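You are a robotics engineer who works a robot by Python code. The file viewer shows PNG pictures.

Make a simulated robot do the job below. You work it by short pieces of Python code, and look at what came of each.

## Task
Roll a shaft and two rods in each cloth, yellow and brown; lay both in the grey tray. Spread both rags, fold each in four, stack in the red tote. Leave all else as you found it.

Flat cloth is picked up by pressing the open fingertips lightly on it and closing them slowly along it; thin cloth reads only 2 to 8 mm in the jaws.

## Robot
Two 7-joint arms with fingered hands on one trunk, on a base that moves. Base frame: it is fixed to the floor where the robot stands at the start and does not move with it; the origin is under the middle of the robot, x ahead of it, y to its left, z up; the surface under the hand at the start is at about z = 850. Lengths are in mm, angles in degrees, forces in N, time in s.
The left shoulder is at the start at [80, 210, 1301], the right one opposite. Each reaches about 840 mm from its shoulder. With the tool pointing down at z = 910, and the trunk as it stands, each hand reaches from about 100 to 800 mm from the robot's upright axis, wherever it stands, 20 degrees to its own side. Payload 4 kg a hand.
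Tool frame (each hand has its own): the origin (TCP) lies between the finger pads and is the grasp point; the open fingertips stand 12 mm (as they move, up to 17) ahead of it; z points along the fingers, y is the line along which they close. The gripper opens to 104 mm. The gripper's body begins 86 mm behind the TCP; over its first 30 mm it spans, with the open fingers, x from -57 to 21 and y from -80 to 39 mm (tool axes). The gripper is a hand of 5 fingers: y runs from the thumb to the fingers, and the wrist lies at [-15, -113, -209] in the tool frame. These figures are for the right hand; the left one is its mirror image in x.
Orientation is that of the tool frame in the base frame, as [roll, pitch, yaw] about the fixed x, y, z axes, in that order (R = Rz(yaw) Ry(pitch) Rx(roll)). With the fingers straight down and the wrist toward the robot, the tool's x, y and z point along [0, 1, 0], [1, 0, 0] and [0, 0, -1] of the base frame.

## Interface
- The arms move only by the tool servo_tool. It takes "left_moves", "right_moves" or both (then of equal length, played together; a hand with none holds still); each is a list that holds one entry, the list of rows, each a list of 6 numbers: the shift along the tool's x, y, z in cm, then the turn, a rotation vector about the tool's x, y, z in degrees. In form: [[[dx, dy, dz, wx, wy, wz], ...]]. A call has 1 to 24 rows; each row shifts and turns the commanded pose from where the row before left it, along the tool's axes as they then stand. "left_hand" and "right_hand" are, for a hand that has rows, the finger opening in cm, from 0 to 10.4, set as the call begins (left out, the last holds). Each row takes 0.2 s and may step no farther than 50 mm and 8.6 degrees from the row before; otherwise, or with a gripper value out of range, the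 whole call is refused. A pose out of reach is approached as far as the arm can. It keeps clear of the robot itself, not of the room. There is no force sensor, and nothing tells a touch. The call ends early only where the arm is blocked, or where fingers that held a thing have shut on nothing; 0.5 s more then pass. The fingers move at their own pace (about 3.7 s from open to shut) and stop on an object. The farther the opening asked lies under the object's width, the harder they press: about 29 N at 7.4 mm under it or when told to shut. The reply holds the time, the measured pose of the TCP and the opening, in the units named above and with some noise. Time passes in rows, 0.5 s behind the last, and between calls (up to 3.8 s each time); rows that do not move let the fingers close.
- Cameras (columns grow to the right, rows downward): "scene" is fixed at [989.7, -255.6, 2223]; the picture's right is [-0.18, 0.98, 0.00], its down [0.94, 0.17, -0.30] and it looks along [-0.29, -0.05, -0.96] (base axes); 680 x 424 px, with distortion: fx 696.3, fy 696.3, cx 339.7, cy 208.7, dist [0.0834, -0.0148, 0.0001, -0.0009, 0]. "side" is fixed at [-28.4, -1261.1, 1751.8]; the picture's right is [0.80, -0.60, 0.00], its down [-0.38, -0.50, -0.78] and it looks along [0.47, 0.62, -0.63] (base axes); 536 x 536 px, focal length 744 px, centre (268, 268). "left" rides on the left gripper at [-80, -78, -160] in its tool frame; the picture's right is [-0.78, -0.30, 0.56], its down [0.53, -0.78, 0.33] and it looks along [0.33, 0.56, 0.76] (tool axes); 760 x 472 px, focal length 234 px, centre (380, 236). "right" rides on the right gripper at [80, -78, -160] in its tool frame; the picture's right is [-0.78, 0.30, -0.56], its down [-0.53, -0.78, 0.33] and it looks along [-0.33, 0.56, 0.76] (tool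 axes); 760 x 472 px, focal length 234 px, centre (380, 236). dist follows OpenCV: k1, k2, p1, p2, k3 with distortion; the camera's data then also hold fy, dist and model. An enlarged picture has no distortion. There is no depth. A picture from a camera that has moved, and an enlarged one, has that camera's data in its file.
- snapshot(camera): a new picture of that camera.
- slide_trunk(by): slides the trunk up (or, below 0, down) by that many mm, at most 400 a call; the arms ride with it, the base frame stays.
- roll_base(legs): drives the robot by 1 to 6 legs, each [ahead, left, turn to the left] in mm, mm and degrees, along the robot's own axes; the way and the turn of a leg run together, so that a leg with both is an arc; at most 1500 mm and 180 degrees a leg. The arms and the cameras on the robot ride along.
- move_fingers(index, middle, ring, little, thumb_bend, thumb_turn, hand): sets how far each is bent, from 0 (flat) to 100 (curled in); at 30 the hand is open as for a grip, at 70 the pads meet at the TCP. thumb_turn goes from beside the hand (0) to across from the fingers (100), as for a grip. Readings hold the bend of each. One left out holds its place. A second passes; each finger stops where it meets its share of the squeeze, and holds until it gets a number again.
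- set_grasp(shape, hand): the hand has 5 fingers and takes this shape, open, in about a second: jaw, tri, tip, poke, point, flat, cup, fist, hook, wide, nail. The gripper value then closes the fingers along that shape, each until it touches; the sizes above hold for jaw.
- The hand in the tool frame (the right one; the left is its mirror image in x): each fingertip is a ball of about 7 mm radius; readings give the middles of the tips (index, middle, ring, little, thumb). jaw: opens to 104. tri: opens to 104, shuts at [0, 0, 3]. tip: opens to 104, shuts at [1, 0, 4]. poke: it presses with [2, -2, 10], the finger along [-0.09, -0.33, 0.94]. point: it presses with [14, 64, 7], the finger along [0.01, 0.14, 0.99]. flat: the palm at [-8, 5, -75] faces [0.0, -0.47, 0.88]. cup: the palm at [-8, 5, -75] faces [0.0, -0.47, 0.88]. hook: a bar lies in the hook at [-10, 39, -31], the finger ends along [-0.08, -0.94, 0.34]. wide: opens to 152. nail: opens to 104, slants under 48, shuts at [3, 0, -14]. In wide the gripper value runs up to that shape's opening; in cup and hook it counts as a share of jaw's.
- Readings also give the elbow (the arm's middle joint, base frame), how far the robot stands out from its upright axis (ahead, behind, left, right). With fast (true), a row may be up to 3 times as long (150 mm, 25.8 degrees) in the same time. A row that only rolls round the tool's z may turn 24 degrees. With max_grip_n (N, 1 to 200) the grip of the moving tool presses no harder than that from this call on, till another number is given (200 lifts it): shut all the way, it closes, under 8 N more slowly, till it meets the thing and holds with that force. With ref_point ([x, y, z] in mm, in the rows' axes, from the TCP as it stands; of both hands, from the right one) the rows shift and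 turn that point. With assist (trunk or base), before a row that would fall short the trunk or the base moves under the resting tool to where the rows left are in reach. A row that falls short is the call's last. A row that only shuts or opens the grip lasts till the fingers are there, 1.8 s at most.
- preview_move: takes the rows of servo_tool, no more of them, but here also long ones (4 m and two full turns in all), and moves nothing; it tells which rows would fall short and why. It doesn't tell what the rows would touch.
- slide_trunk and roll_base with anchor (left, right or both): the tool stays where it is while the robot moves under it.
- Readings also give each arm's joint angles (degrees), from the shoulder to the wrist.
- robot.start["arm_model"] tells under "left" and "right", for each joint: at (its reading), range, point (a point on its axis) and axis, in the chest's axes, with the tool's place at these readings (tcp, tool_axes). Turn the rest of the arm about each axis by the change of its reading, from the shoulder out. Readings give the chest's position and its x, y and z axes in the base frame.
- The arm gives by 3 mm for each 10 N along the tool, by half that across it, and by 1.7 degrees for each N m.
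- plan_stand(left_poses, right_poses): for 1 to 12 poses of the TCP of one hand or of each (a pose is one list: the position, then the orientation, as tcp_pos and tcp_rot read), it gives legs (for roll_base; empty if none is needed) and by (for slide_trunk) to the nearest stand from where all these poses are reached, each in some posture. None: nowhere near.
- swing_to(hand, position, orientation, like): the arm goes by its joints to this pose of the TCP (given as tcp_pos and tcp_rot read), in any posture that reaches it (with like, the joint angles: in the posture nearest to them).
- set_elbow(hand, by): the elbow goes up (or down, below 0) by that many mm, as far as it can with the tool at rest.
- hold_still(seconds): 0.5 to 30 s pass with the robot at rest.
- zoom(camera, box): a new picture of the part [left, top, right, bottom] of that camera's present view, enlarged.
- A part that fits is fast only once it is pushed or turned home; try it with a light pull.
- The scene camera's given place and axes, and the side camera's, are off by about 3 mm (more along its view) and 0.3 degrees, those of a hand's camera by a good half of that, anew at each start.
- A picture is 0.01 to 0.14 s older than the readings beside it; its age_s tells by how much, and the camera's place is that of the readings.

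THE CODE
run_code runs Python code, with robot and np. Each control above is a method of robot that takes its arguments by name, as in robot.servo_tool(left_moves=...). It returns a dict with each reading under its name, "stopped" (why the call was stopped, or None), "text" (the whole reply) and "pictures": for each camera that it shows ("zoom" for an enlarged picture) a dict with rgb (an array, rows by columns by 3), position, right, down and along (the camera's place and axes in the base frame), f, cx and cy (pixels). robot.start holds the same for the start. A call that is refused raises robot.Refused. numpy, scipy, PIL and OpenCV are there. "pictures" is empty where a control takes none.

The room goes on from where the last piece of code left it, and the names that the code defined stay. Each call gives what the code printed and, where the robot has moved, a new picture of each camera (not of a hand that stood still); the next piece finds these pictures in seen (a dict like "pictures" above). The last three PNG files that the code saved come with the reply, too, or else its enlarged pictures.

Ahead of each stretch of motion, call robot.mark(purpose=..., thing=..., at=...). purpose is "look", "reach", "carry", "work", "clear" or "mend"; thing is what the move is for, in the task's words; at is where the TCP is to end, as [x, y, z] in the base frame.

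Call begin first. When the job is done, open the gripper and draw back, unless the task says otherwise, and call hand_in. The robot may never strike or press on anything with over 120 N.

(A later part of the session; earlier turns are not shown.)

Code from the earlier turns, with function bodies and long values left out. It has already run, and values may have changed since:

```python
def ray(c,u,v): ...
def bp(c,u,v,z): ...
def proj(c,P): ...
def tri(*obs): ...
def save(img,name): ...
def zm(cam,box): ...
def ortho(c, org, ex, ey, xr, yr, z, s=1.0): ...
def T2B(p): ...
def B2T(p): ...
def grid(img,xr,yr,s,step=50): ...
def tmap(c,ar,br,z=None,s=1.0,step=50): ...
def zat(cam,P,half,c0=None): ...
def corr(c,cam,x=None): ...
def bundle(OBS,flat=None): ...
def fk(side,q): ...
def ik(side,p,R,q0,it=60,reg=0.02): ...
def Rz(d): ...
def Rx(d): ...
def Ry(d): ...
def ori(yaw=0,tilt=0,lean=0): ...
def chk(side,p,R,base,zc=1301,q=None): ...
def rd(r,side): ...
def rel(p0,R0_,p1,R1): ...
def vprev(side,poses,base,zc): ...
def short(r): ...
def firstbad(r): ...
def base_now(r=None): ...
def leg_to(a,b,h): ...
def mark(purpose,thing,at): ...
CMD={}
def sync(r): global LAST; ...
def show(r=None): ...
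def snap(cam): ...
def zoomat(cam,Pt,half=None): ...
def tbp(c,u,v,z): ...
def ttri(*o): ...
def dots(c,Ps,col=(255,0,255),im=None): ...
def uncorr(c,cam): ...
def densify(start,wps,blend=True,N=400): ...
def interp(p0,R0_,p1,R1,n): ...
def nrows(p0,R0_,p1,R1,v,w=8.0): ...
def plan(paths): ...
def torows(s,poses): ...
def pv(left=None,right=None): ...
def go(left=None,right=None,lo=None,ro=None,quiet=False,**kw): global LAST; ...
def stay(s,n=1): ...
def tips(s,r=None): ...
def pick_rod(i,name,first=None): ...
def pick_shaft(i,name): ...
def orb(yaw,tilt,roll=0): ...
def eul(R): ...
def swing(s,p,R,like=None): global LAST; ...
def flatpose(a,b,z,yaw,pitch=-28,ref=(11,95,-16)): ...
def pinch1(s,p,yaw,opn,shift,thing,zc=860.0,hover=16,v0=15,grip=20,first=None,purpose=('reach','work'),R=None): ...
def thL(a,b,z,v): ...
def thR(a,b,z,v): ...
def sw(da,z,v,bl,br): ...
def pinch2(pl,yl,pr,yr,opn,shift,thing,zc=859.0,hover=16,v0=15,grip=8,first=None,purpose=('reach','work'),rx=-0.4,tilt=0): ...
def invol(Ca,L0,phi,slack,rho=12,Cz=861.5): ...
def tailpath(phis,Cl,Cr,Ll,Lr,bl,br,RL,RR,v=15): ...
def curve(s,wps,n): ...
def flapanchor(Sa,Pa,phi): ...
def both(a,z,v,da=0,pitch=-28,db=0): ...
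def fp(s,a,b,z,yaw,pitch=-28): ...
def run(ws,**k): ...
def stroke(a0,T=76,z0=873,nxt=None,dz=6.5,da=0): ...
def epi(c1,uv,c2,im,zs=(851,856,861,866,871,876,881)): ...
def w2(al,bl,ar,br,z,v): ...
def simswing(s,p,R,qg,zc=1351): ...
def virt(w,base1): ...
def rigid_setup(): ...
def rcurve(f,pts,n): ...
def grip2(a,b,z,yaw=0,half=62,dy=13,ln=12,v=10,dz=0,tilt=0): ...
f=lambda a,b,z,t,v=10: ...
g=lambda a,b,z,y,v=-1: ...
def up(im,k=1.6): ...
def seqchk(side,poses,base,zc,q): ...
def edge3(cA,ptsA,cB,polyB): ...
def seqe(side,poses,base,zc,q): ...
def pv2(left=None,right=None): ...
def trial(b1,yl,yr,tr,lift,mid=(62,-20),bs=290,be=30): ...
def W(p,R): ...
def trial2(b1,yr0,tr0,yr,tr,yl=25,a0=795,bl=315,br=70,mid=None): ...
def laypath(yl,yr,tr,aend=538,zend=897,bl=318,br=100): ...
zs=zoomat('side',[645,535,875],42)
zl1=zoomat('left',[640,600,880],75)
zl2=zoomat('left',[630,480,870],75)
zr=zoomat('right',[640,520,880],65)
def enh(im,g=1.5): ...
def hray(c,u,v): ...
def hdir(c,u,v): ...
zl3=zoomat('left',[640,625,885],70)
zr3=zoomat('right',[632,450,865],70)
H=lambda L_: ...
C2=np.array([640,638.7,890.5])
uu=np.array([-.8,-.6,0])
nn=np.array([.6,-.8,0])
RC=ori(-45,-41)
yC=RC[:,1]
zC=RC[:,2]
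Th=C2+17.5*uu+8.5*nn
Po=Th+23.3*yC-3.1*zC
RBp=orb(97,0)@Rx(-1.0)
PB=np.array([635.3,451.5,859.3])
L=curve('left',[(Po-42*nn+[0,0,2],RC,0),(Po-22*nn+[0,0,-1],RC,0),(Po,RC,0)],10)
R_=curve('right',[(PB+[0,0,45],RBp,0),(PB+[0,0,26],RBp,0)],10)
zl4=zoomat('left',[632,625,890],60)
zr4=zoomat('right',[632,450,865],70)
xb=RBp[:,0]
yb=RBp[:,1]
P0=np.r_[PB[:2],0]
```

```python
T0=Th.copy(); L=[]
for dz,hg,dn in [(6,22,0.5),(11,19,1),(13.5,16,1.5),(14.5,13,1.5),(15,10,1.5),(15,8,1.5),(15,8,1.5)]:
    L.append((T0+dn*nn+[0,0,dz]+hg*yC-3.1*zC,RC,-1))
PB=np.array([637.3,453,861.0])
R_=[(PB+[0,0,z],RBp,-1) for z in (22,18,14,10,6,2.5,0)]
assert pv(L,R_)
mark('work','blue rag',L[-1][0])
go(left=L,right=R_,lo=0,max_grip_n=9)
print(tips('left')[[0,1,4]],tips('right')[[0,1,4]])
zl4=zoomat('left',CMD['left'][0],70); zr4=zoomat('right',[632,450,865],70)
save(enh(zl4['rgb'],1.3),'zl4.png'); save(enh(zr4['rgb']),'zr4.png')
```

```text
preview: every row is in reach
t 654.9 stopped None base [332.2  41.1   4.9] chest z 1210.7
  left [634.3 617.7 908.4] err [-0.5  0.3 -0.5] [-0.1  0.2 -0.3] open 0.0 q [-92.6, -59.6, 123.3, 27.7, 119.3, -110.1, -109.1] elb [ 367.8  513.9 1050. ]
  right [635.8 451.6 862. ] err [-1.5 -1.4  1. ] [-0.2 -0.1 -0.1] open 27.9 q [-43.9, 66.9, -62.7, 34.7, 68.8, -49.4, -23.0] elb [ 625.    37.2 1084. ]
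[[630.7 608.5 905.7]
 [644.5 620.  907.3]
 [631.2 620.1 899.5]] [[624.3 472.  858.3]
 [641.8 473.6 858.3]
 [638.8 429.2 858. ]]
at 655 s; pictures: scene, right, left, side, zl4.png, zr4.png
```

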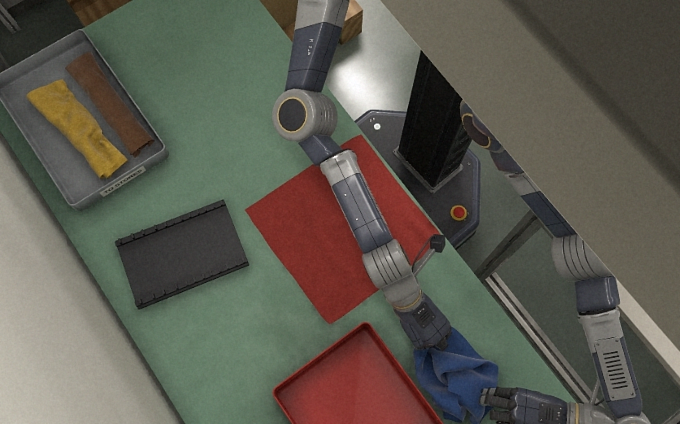

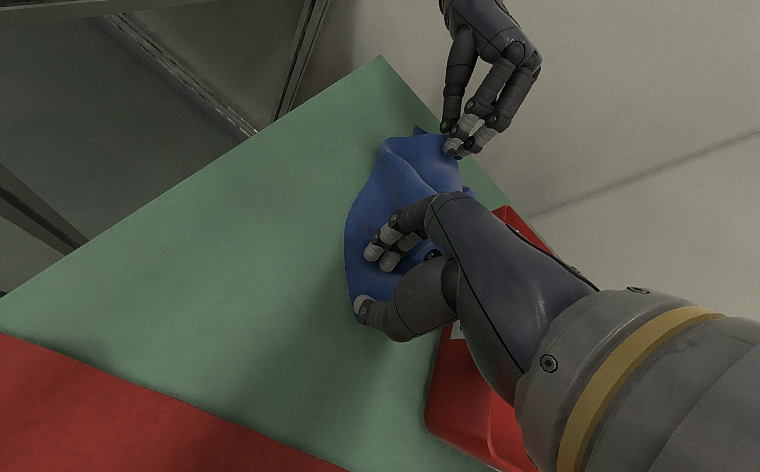

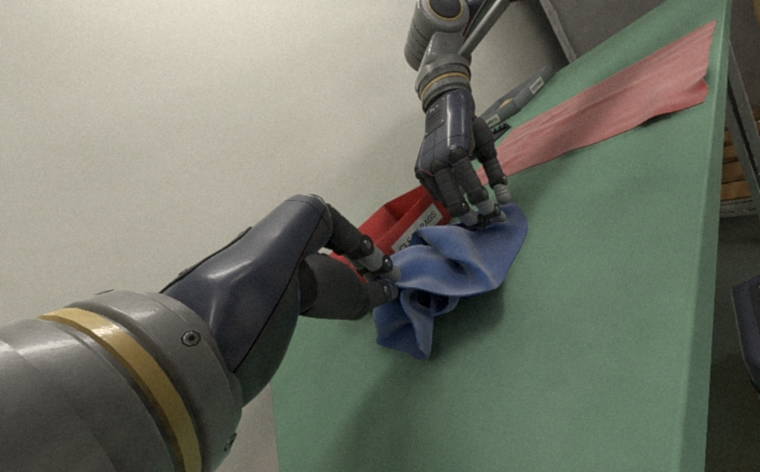

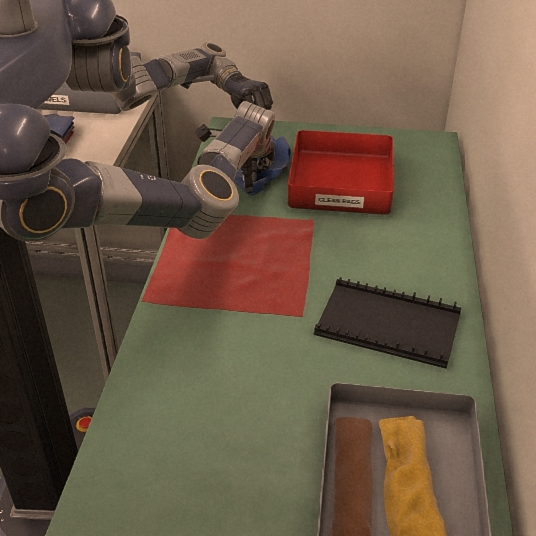

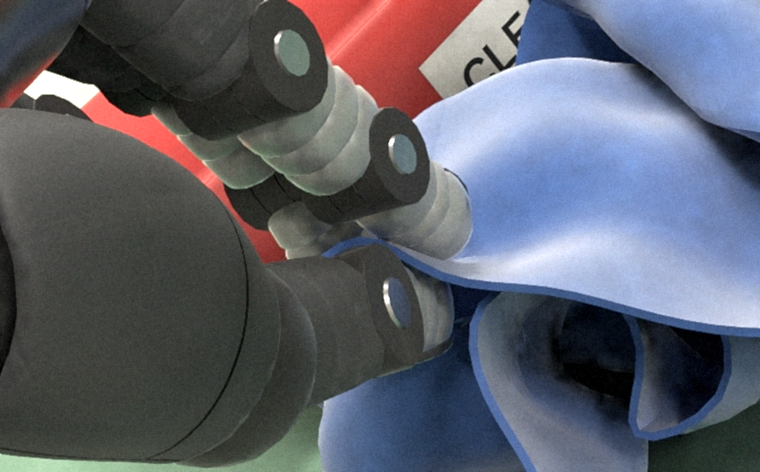

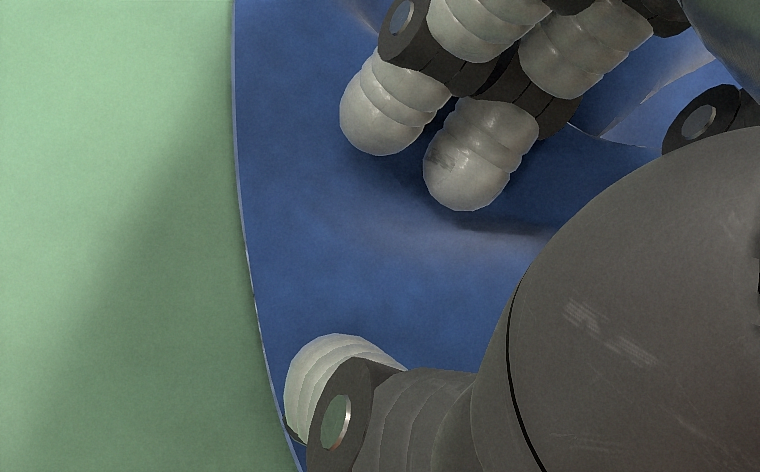

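```python
mark('work','blue rag',PB)
PB2=PB+[0.5,2,0.6]
go(right=[(PB2,RBp,-5),(PB2,RBp,-2)],ro=0,max_grip_n=12)
print(tips('right')[[0,1,4]])
zr4=zoomat('right',PB2,70); save(enh(zr4['rgb']),'zr4.png')
L=[(CMD['left'][0]+[0,-2,10],RC,-2),([640,622,960],ori(-43,-40),-4)]
R_=[(PB2+[0,0,12],RBp,-2),([640,432,930],ori(88,-5),-4)]
assert pv(L,R_)
go(left=L,right=R_)
zl4=zoomat('left',CMD['left'][0],120); zr5=zoomat('right',CMD['right'][0],100)
save(enh(zl4['rgb'],1.3),'zl4.png'); save(enh(zr5['rgb']),'zr5.png')
```

```text
t 658.3 stopped None base [332.2  41.1   4.9] chest z 1210.6
  left [634.7 618.2 907.5] err [-0.1  0.8 -1.4] [-0.1  0.2 -0.3] open 0.0 q [-92.8, -59.7, 123.3, 27.2, 119.3, -110.2, -109.3] elb [ 368.6  514.6 1050. ]
  right [635.9 453.7 862.8] err [-1.9 -1.3  1.2] [-0.2 -0.1 -0.1] open 0.0 q [-44.4, 67.1, -62.4, 33.8, 69.2, -49.4, -23.5] elb [ 623.6   40.1 1086. ]
[[626.7 454.  859.5]
 [642.6 456.7 858.5]
 [637.  442.  859.5]]
preview: every row is in reach
t 660.0 stopped None base [332.2  41.1   4.9] chest z 1211.3
  left [640.1 623.1 958.8] err [ 0.1  1.1 -1.2] [-0.2  0.1 -0.3] open 0.0 q [-88.8, -61.1, 124.7, 38.1, 121.2, -107.5, -98.8] elb [ 350.9  515.6 1056. ]
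  right [638.  430.3 928.6] err [-2.  -1.7 -1.4] [-0.1 -0.1  0.1] open 0.0 q [-33.0, 67.6, -67.2, 57.3, 57.8, -53.4, 1.5] elb [ 659.8   -1.4 1090. ]
at 660 s; pictures: scene, right, left, side, zr4.png, zl4.png, zr5.png
```

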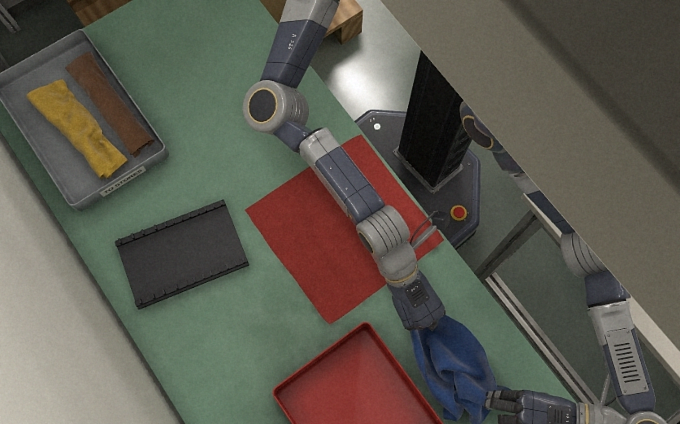

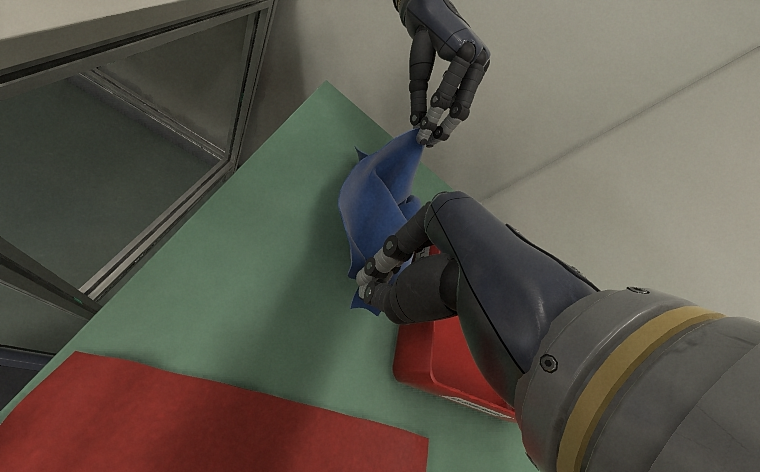

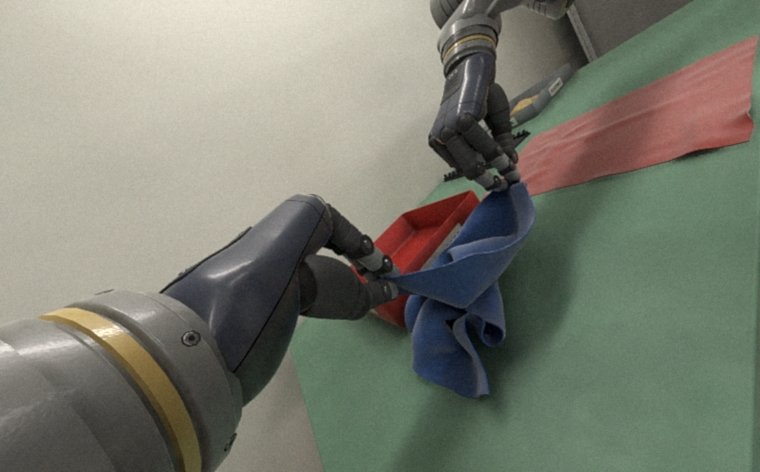

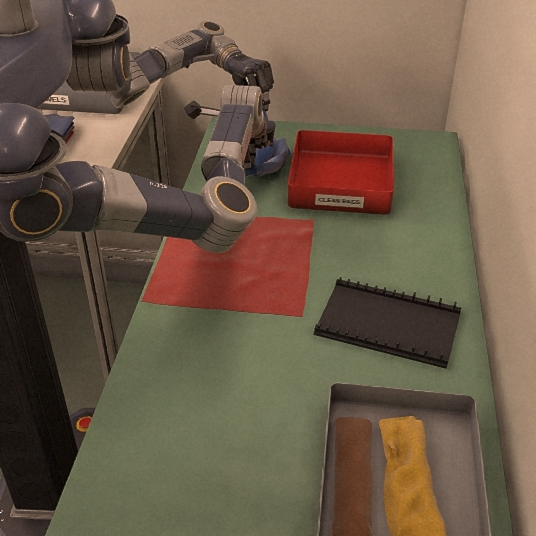

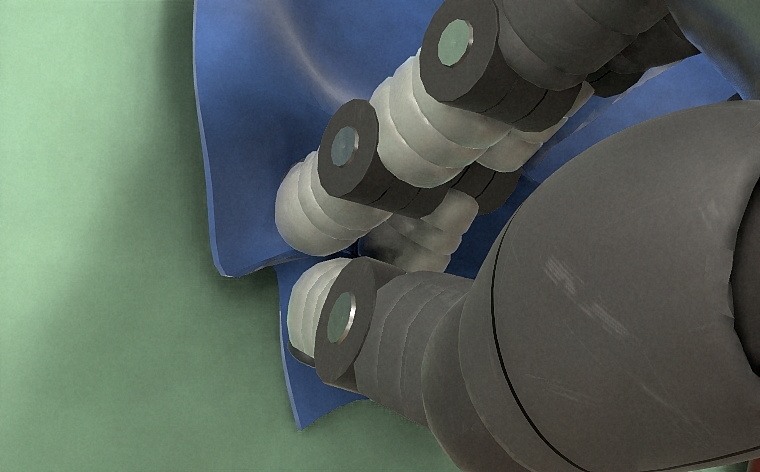

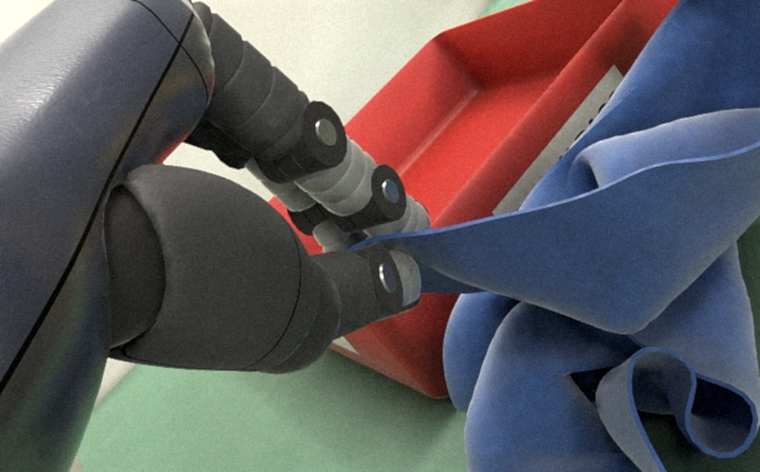

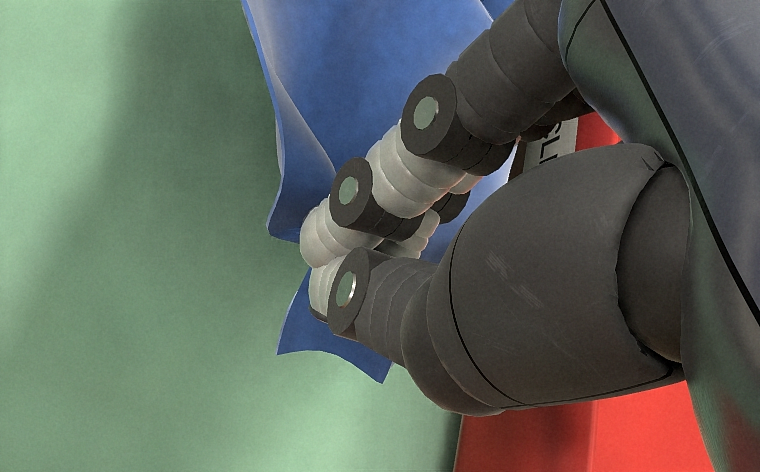

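```python
mark('work','blue rag',[640,622,1100])
r=robot.slide_trunk(by=140); sync(r); show()
L=curve('left',[([635,622,1190],ori(-42,-40),0),([660,540,1215],ori(-40,-38),0)],12)
R_=curve('right',[([632,405,1170],ori(75,-25),0),([665,322,1215],ori(58,-33),0)],12)
print([round(np.linalg.norm(l[0]-r[0])) for l,r in zip(L,R_)])
if pv(L,R_):
    mark('work','blue rag',L[-1][0]); go(left=L,right=R_)
    zs=zoomat('side',[660,430,1060],100); save(zs['rgb'],'zs.png')
    zl4=zoomat('left',[660,430,1080],200); zr5=zoomat('right',[660,430,1080],200)
    save(enh(zl4['rgb'],1.3),'zl4.png'); save(enh(zr5['rgb']),'zr5.png')
```

```text
t 662.6 stopped None base [332.2  41.1   4.9] chest z 1350.4
  left [ 640.8  623.  1097.5] err [0. 0. 0.] [0. 0. 0.] open 0.0 q [-88.6, -61.2, 123.7, 38.3, 122.0, -107.1, -98.9] elb [ 349.5  515.6 1196. ]
  right [ 638.8  430.7 1067.5] err [0. 0. 0.] [0. 0. 0.] open 0.0 q [-32.6, 68.3, -68.7, 57.2, 59.0, -52.9, 1.7] elb [ 661.9   -2.2 1233. ]
[197, 200, 203, 207, 211, 214, 214, 215, 215, 216, 217, 218]
preview: every row is in reach
t 665.6 stopped None base [332.2  41.1   4.9] chest z 1350.4
  left [ 659.5  538.6 1216.3] err [-0.5 -1.4  1.3] [-0.2  0.1  0. ] open 0.0 q [-77.6, -59.4, 124.7, 78.2, 124.9, -93.1, -68.1] elb [ 304.   497.9 1188. ]
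  right [ 664.4  321.  1216.2] err [-0.6 -1.   1.2] [-0.   0.1  0.1] open 0.0 q [-12.1, 56.2, -66.9, 108.3, 8.5, -70.5, 47.6] elb [ 672.5 -102.  1177. ]
at 666 s; pictures: scene, right, left, side, zs.png, zl4.png, zr5.png
```

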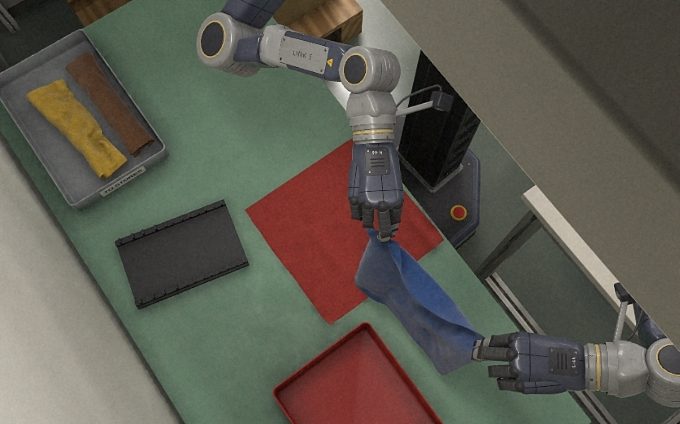

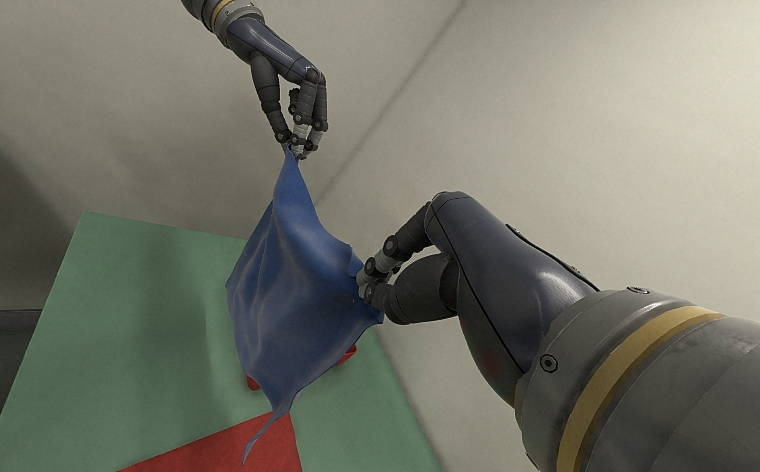

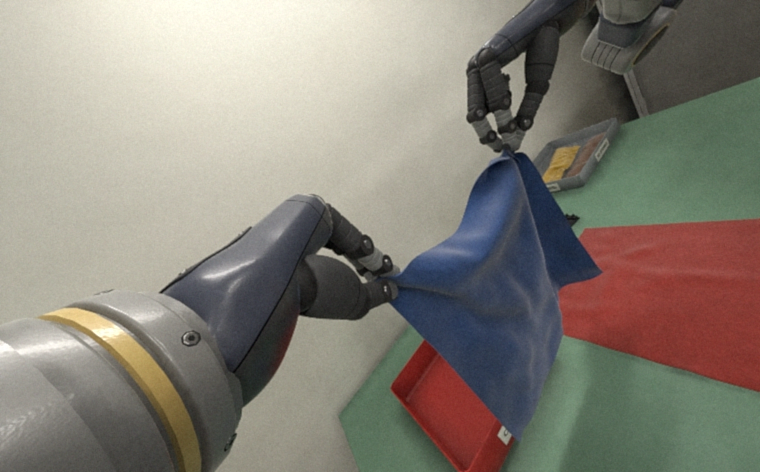

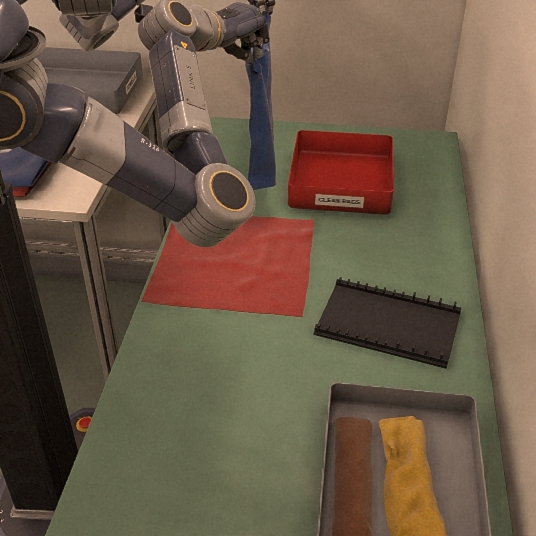

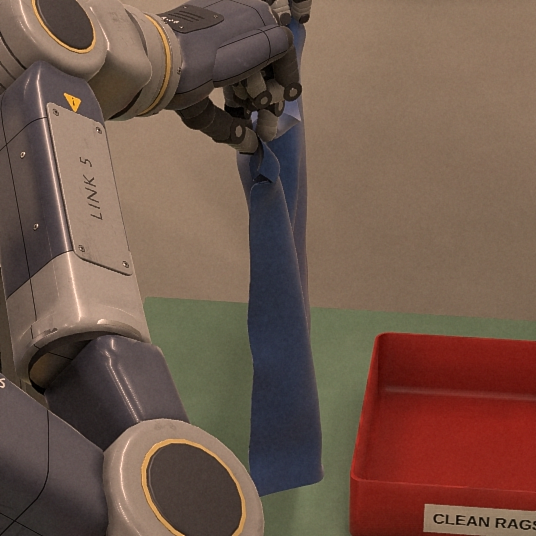

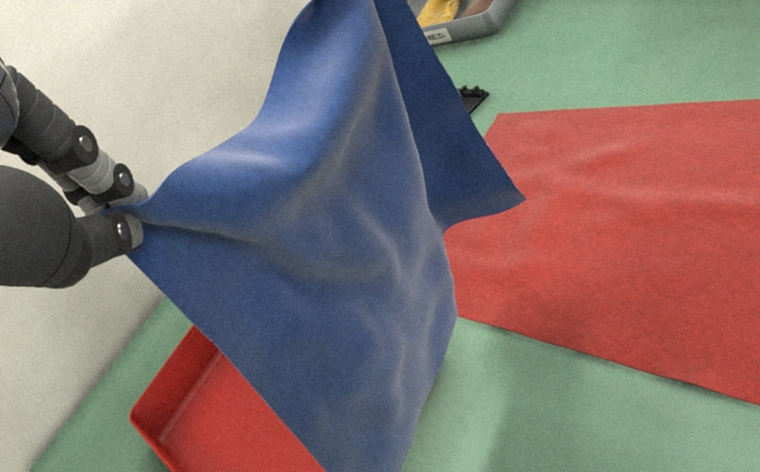

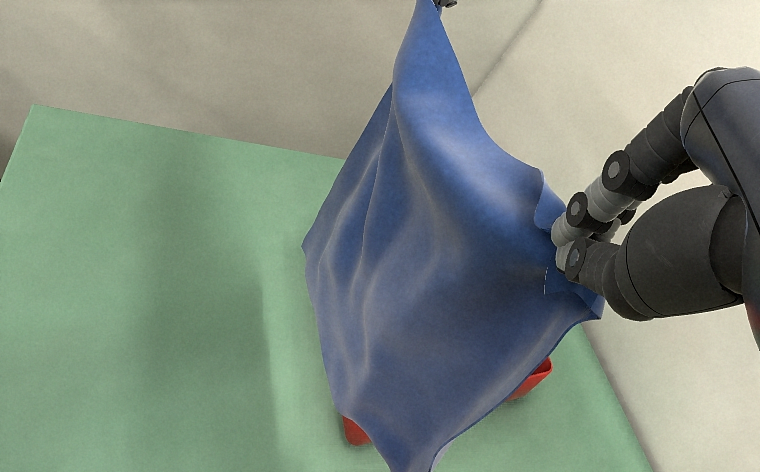

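```python
b1=(332,-165,0)
tgt=virt((W([822,-165+122,1212],ori(-30,-35)),W([822,-165-115,1212],ori(40,-32))),b1); print(tgt[0][0],tgt[1][0])
L=curve('left',[([700,370,1220],ori(-34,-37),0),tgt[0]],18)
R_=curve('right',[([715,138,1220],ori(50,-33),0),tgt[1]],18)
print([round(np.linalg.norm(l[0]-r[0])) for l,r in zip(L,R_)])
lay=[virt(w,b1) for w in [(W([690,-43,1040],ori(-38,-25)),W([690,-280,1040],ori(42,-20))),(W([540,-43,890],ori(-45,-20)),W([540,-280,890],ori(45,-10)))]]
pv2(L+[w[0] for w in lay],R_+[w[1] for w in lay]); print(leg_to(*b1))
```

```text
[ 810.   204.5 1212. ] [ 830.2  -31.6 1212. ]
[219, 219, 220, 221, 222, 223, 225, 226, 227, 229, 230, 231, 233, 234, 235, 236, 236, 237]
preview: left hand would fall short: row 18 (row 18: joint 1, 2 at its end (1 is at the shoulder); short by 10.0 mm and 0.0 degrees; another posture of the arm reaches the last pose; with assist the robot looks for a place from which the rows are in reach)
[-8.982352132340923, -205.98315621145912, -4.900000000000006]
at 667 s; pictures: scene, side
```

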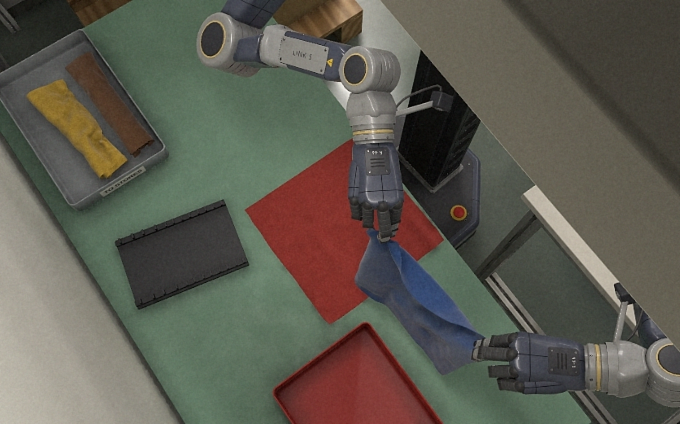

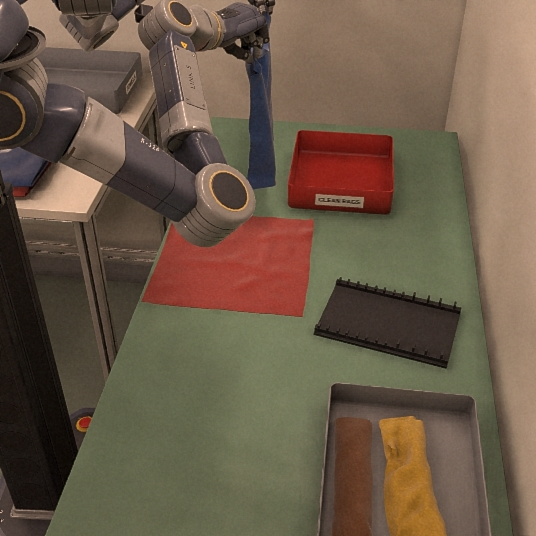

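```python
cl=seen['left'] if 'left' in seen else None
cl=snap('left'); cr=snap('right')
save(up(cl['rgb'],2),'cl.png'); save(up(cr['rgb'],2),'cr.png')
print(ttri((cl,516,441),(cr,226,285)),ttri((cl,601,273),(cr,243,463)))
b1=(340,-165,0)
tgt=virt((W([818,-165+122,1190],ori(-30,-35)),W([818,-165-115,1190],ori(40,-32))),b1); print(tgt[0][0],tgt[1][0])
L=curve('left',[([700,370,1205],ori(-34,-37),0),tgt[0]],18)
R_=curve('right',[([715,138,1205],ori(50,-33),0),tgt[1]],18)
lay=[virt(w,b1) for w in [(W([690,-43,1040],ori(-38,-25)),W([690,-280,1040],ori(42,-20))),(W([540,-43,890],ori(-45,-20)),W([540,-280,890],ori(45,-10)))]]
r=robot.preview_move(left_moves=[torows('left',[(w[0],w[1]) for w in L+[w[0] for w in lay]])],right_moves=[torows('right',[(w[0],w[1]) for w in R_+[w[1] for w in lay]])]); print(r['text'][:400])
save(up(cl['rgb'],2),'cl.png'); save(up(cr['rgb'],2),'cr.png')
```

```text
(array([681. , 543.2, 931.6]), array([3.1, 3.1])) (array([667.3, 280. , 956.1]), array([1.8, 1.8]))
[ 798.   203.5 1190. ] [ 818.2  -32.6 1190. ]
every row is in reach
left fingertips at the last pose, as now bent (base frame): [[490.0, -237.0, 886.0], [507.0, -237.0, 886.0], [521.0, -205.0, 950.0], [532.0, -202.0, 954.0], [498.0, -227.0, 883.0]]
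right fingertips at the last pose, as now bent (base frame): [[346.0, -411.0, 888.0], [353.0, -424.0, 887.0], [335.0, -444.0, 954.0], [334.0, -456.0, 959.0], [340.0, -419.0, 885.0]]
at 667 s; pictures: scene, side, cl.png, cr.png
```

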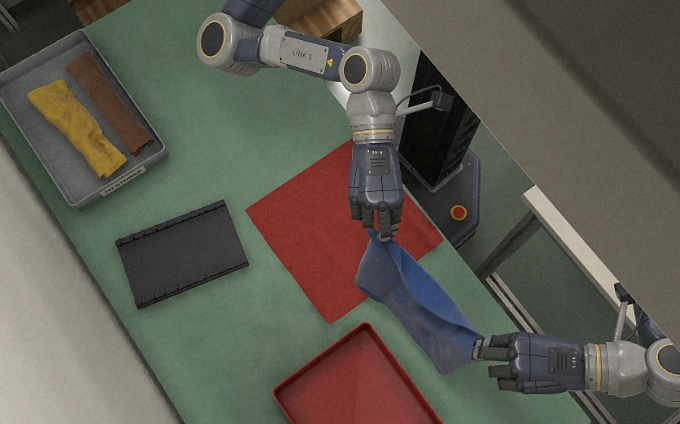

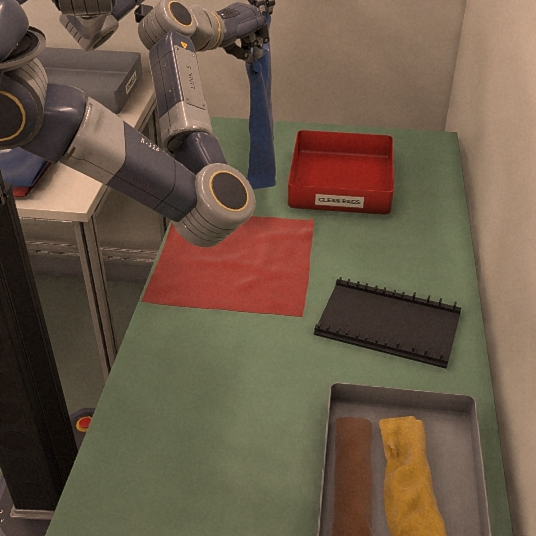

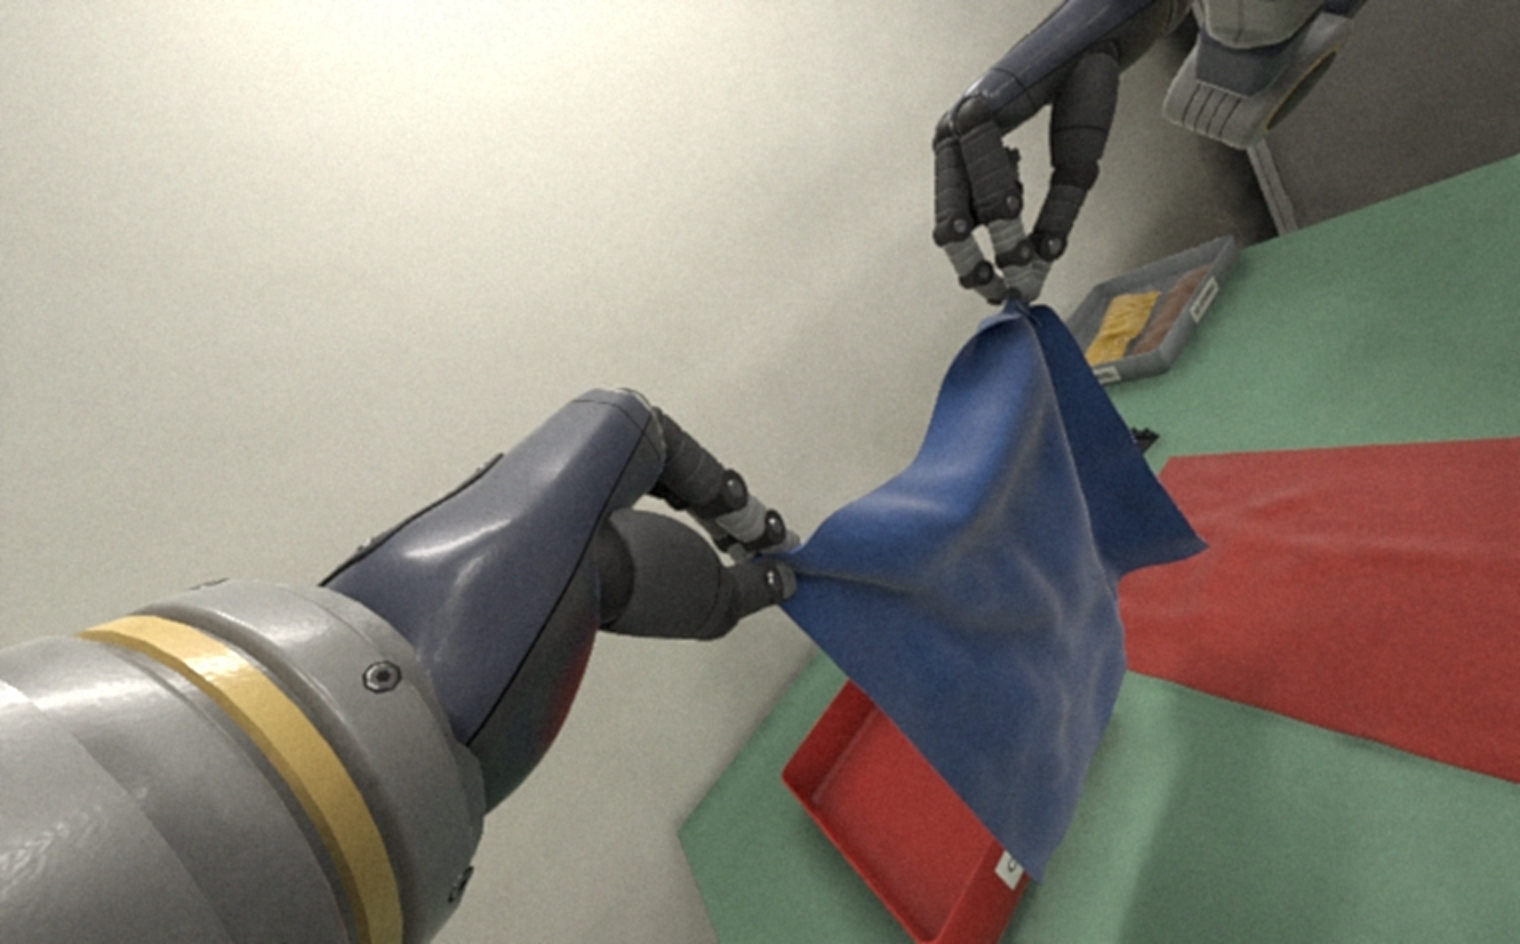

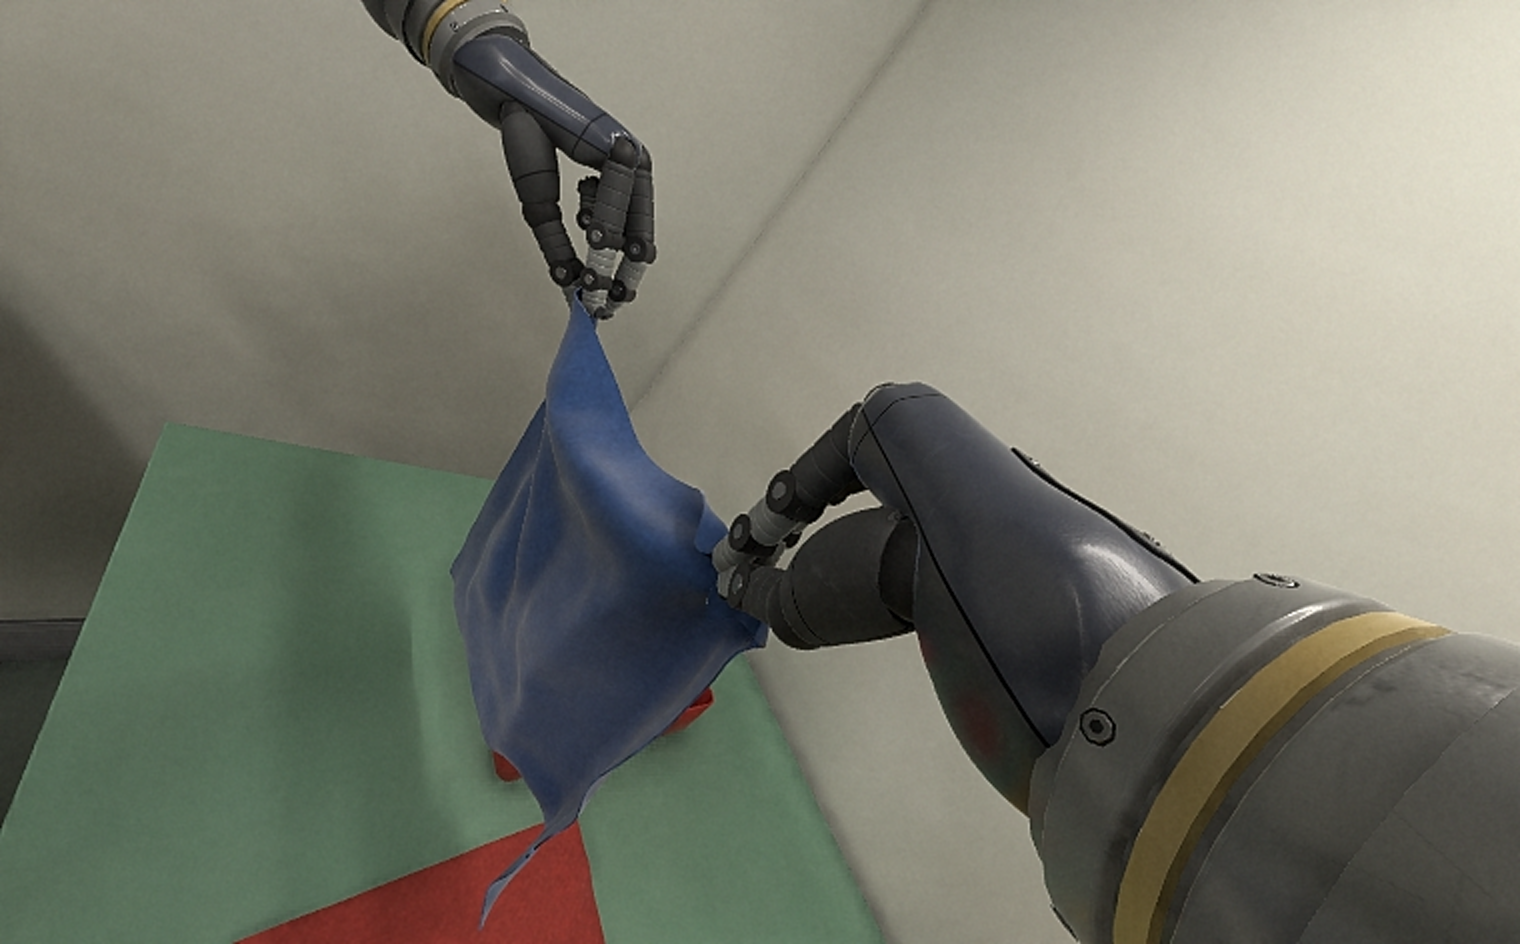

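```python
b1=(335,-165,0)
tgt=virt((W([814,-165+122,1180],ori(-30,-35)),W([814,-165-115,1180],ori(40,-32))),b1)
L=curve('left',[([672,350,1225],ori(-34,-37),0),tgt[0]],20)
R_=curve('right',[([686,120,1225],ori(50,-33),0),tgt[1]],20)
print([round(np.linalg.norm(l[0]-r[0])) for l,r in zip(L,R_)])
assert pv(L,R_)
mark('carry','blue rag',[814,-43,1180]); go(left=L,right=R_)
r=robot.roll_base(legs=[leg_to(*b1)]); sync(r); show()
zs=zoomat('side',[814,-160,1030],140); save(zs['rgb'],'zs.png')
zl4=zoomat('left',[814,-160,1050],220); zr5=zoomat('right',[814,-160,1050],220)
save(enh(zl4['rgb'],1.3),'zl4.png'); save(enh(zr5['rgb']),'zr5.png')
```

```text
[219, 219, 220, 221, 222, 223, 224, 225, 226, 228, 229, 230, 231, 232, 233, 234, 235, 236, 237, 237]
preview: every row is in reach
t 671.7 stopped None base [332.2  41.1   4.9] chest z 1350.6
  left [ 798.5  202.8 1180.1] err [-0.5 -0.7  0.1] [-0.1 -0.  -0.1] open 0.0 q [-105.6, -35.0, 98.8, 127.8, 39.8, -52.7, 3.4] elb [ 407.   432.1 1103. ]
  right [ 818.7  -32.6 1180.6] err [-0.5 -0.1  0.6] [ 0.2 -0.2  0. ] open 0.0 q [74.4, 47.1, -79.2, 122.2, 61.7, -49.5, -6.3] elb [ 491.3 -366.1 1144. ]
t 679.2 stopped stopped in leg 1: the robot was blocked; the commanded pose is now the measured one base [ 340.  -134.7    0.9] chest z 1350.6
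  left [ 812.9  -12.5 1180.2] err [0. 0. 0.] [0. 0. 0.] open 0.0 q [-106.0, -35.3, 99.1, 127.8, 39.6, -53.1, 3.7] elb [ 440.5  245.6 1104. ]
  right [ 815.9 -248.4 1180.1] err [0. 0. 0.] [0. 0. 0.] open 0.0 q [74.5, 47.0, -79.3, 122.3, 61.6, -49.5, -6.3] elb [ 465.3 -557.4 1143. ]
at 680 s; pictures: scene, right, left, side, zs.png, zl4.png, zr5.png
```

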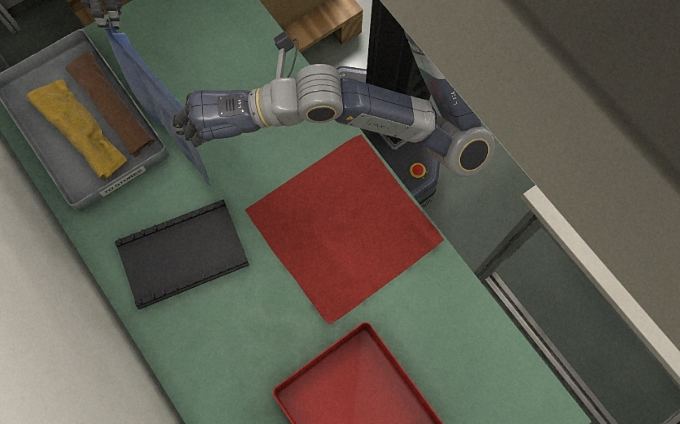

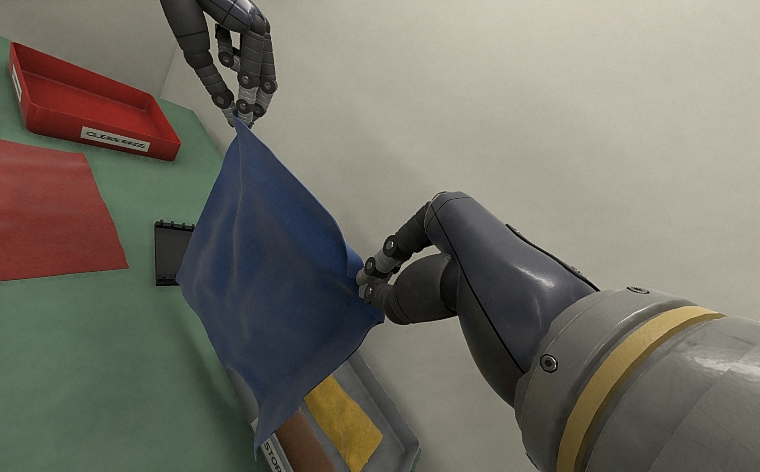

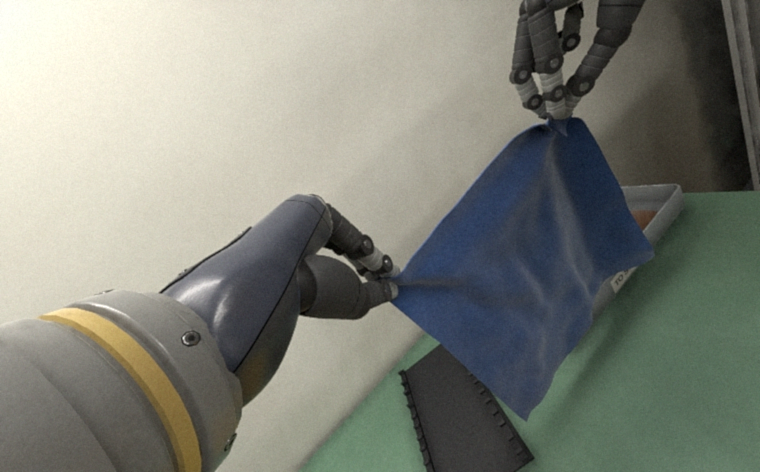

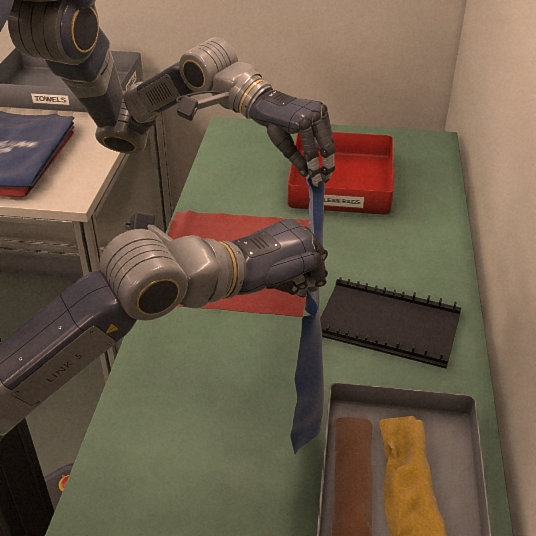

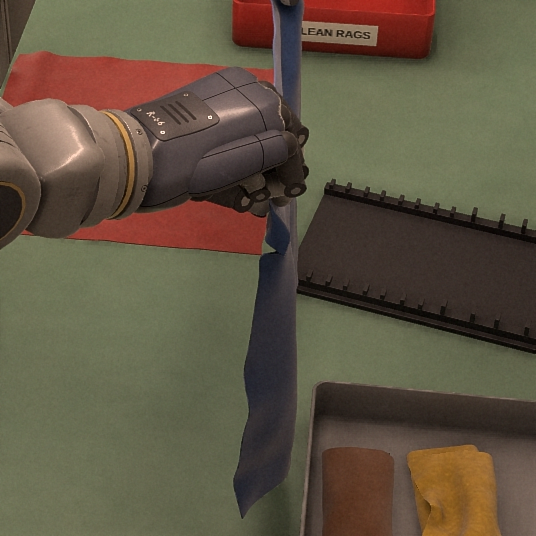

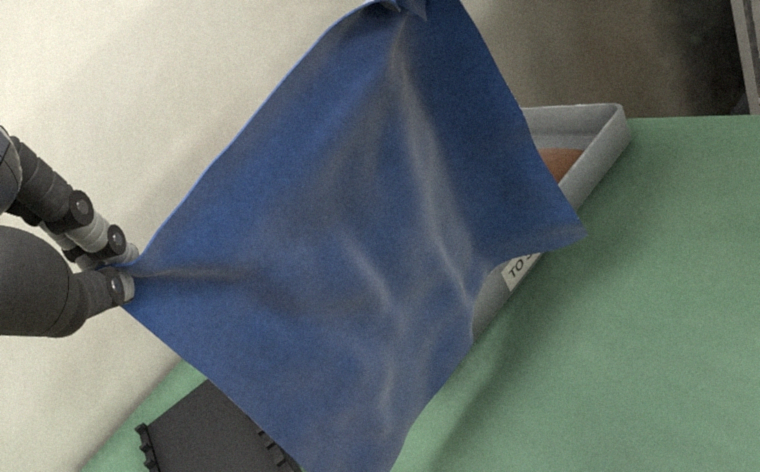

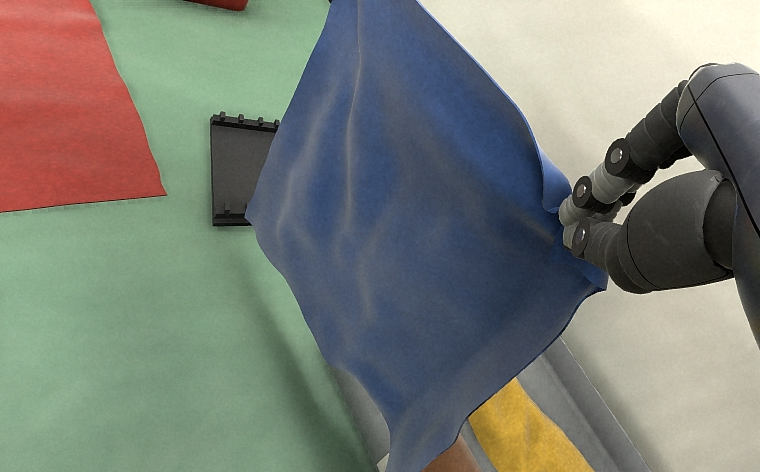

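```python
print(r['text'])
sc=snap('scene'); s0=robot.start['pictures']['scene']
save(np.vstack([up(s0['rgb'][:180,160:520],3),up(sc['rgb'][:180,160:520],3)]),'cmp.png')
sd=snap('side'); save(np.hstack([robot.start['pictures']['side']['rgb'],sd['rgb']]),'cmp2.png')
save(np.vstack([robot.start['pictures']['right']['rgb'],robot.start['pictures']['left']['rgb']]),'st.png')
```

```text
time: 679.2
left_tcp_pos: [574.1, -575.7, 1180.2]
left_tcp_rot: [145.2, -0.1, 16.7]
left_opening: 0.0
left_shape: tri
left_bend: [70.0, 71.0, 100.0, 100.0, 70.0, 100.0]
left_fingertips: [[-9.1, 1.2, 4.7], [8.5, 1.8, 5.1], [24.8, -4.8, -66.4], [37.2, -5.1, -69.5], [-0.4, -9.4, 4.2]]
left_joint angles: [-106.0, -35.3, 99.1, 127.8, 39.6, -53.1, 3.7]
left_elbow: [487.0, -131.0, 1104.0]
right_tcp_pos: [411.7, -746.9, 1180.1]
right_tcp_rot: [147.7, 0.0, 86.6]
right_opening: 0.0
right_shape: tri
right_bend: [72.0, 71.0, 100.0, 100.0, 70.0, 100.0]
right_fingertips: [[6.8, -3.3, 2.2], [-7.5, 2.7, 4.4], [-25.3, -5.1, -67.2], [-37.1, -6.2, -70.7], [0.3, -9.6, 3.3]]
right_joint angles: [74.5, 47.0, -79.3, 122.3, 61.6, -49.5, -6.3]
right_elbow: [-55.0, -724.0, 1143.0]
trunk travel left (down, up): [-726.0, 114.0]
robot x, y, heading: [149.9, -333.6, -43.3]
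stands out: [500.0, 270.0, 450.0, 500.0]
chest position: [149.5, -335.7, 1350.6]
chest axes: [[0.7292, -0.6843, -0.0018], [0.6843, 0.7292, 0.0004], [0.001, -0.0015, 1.0]]
stopped in leg 1: the robot was blocked; the commanded pose is now the measured one
at 681 s; pictures: cmp.png, cmp2.png, st.png
```

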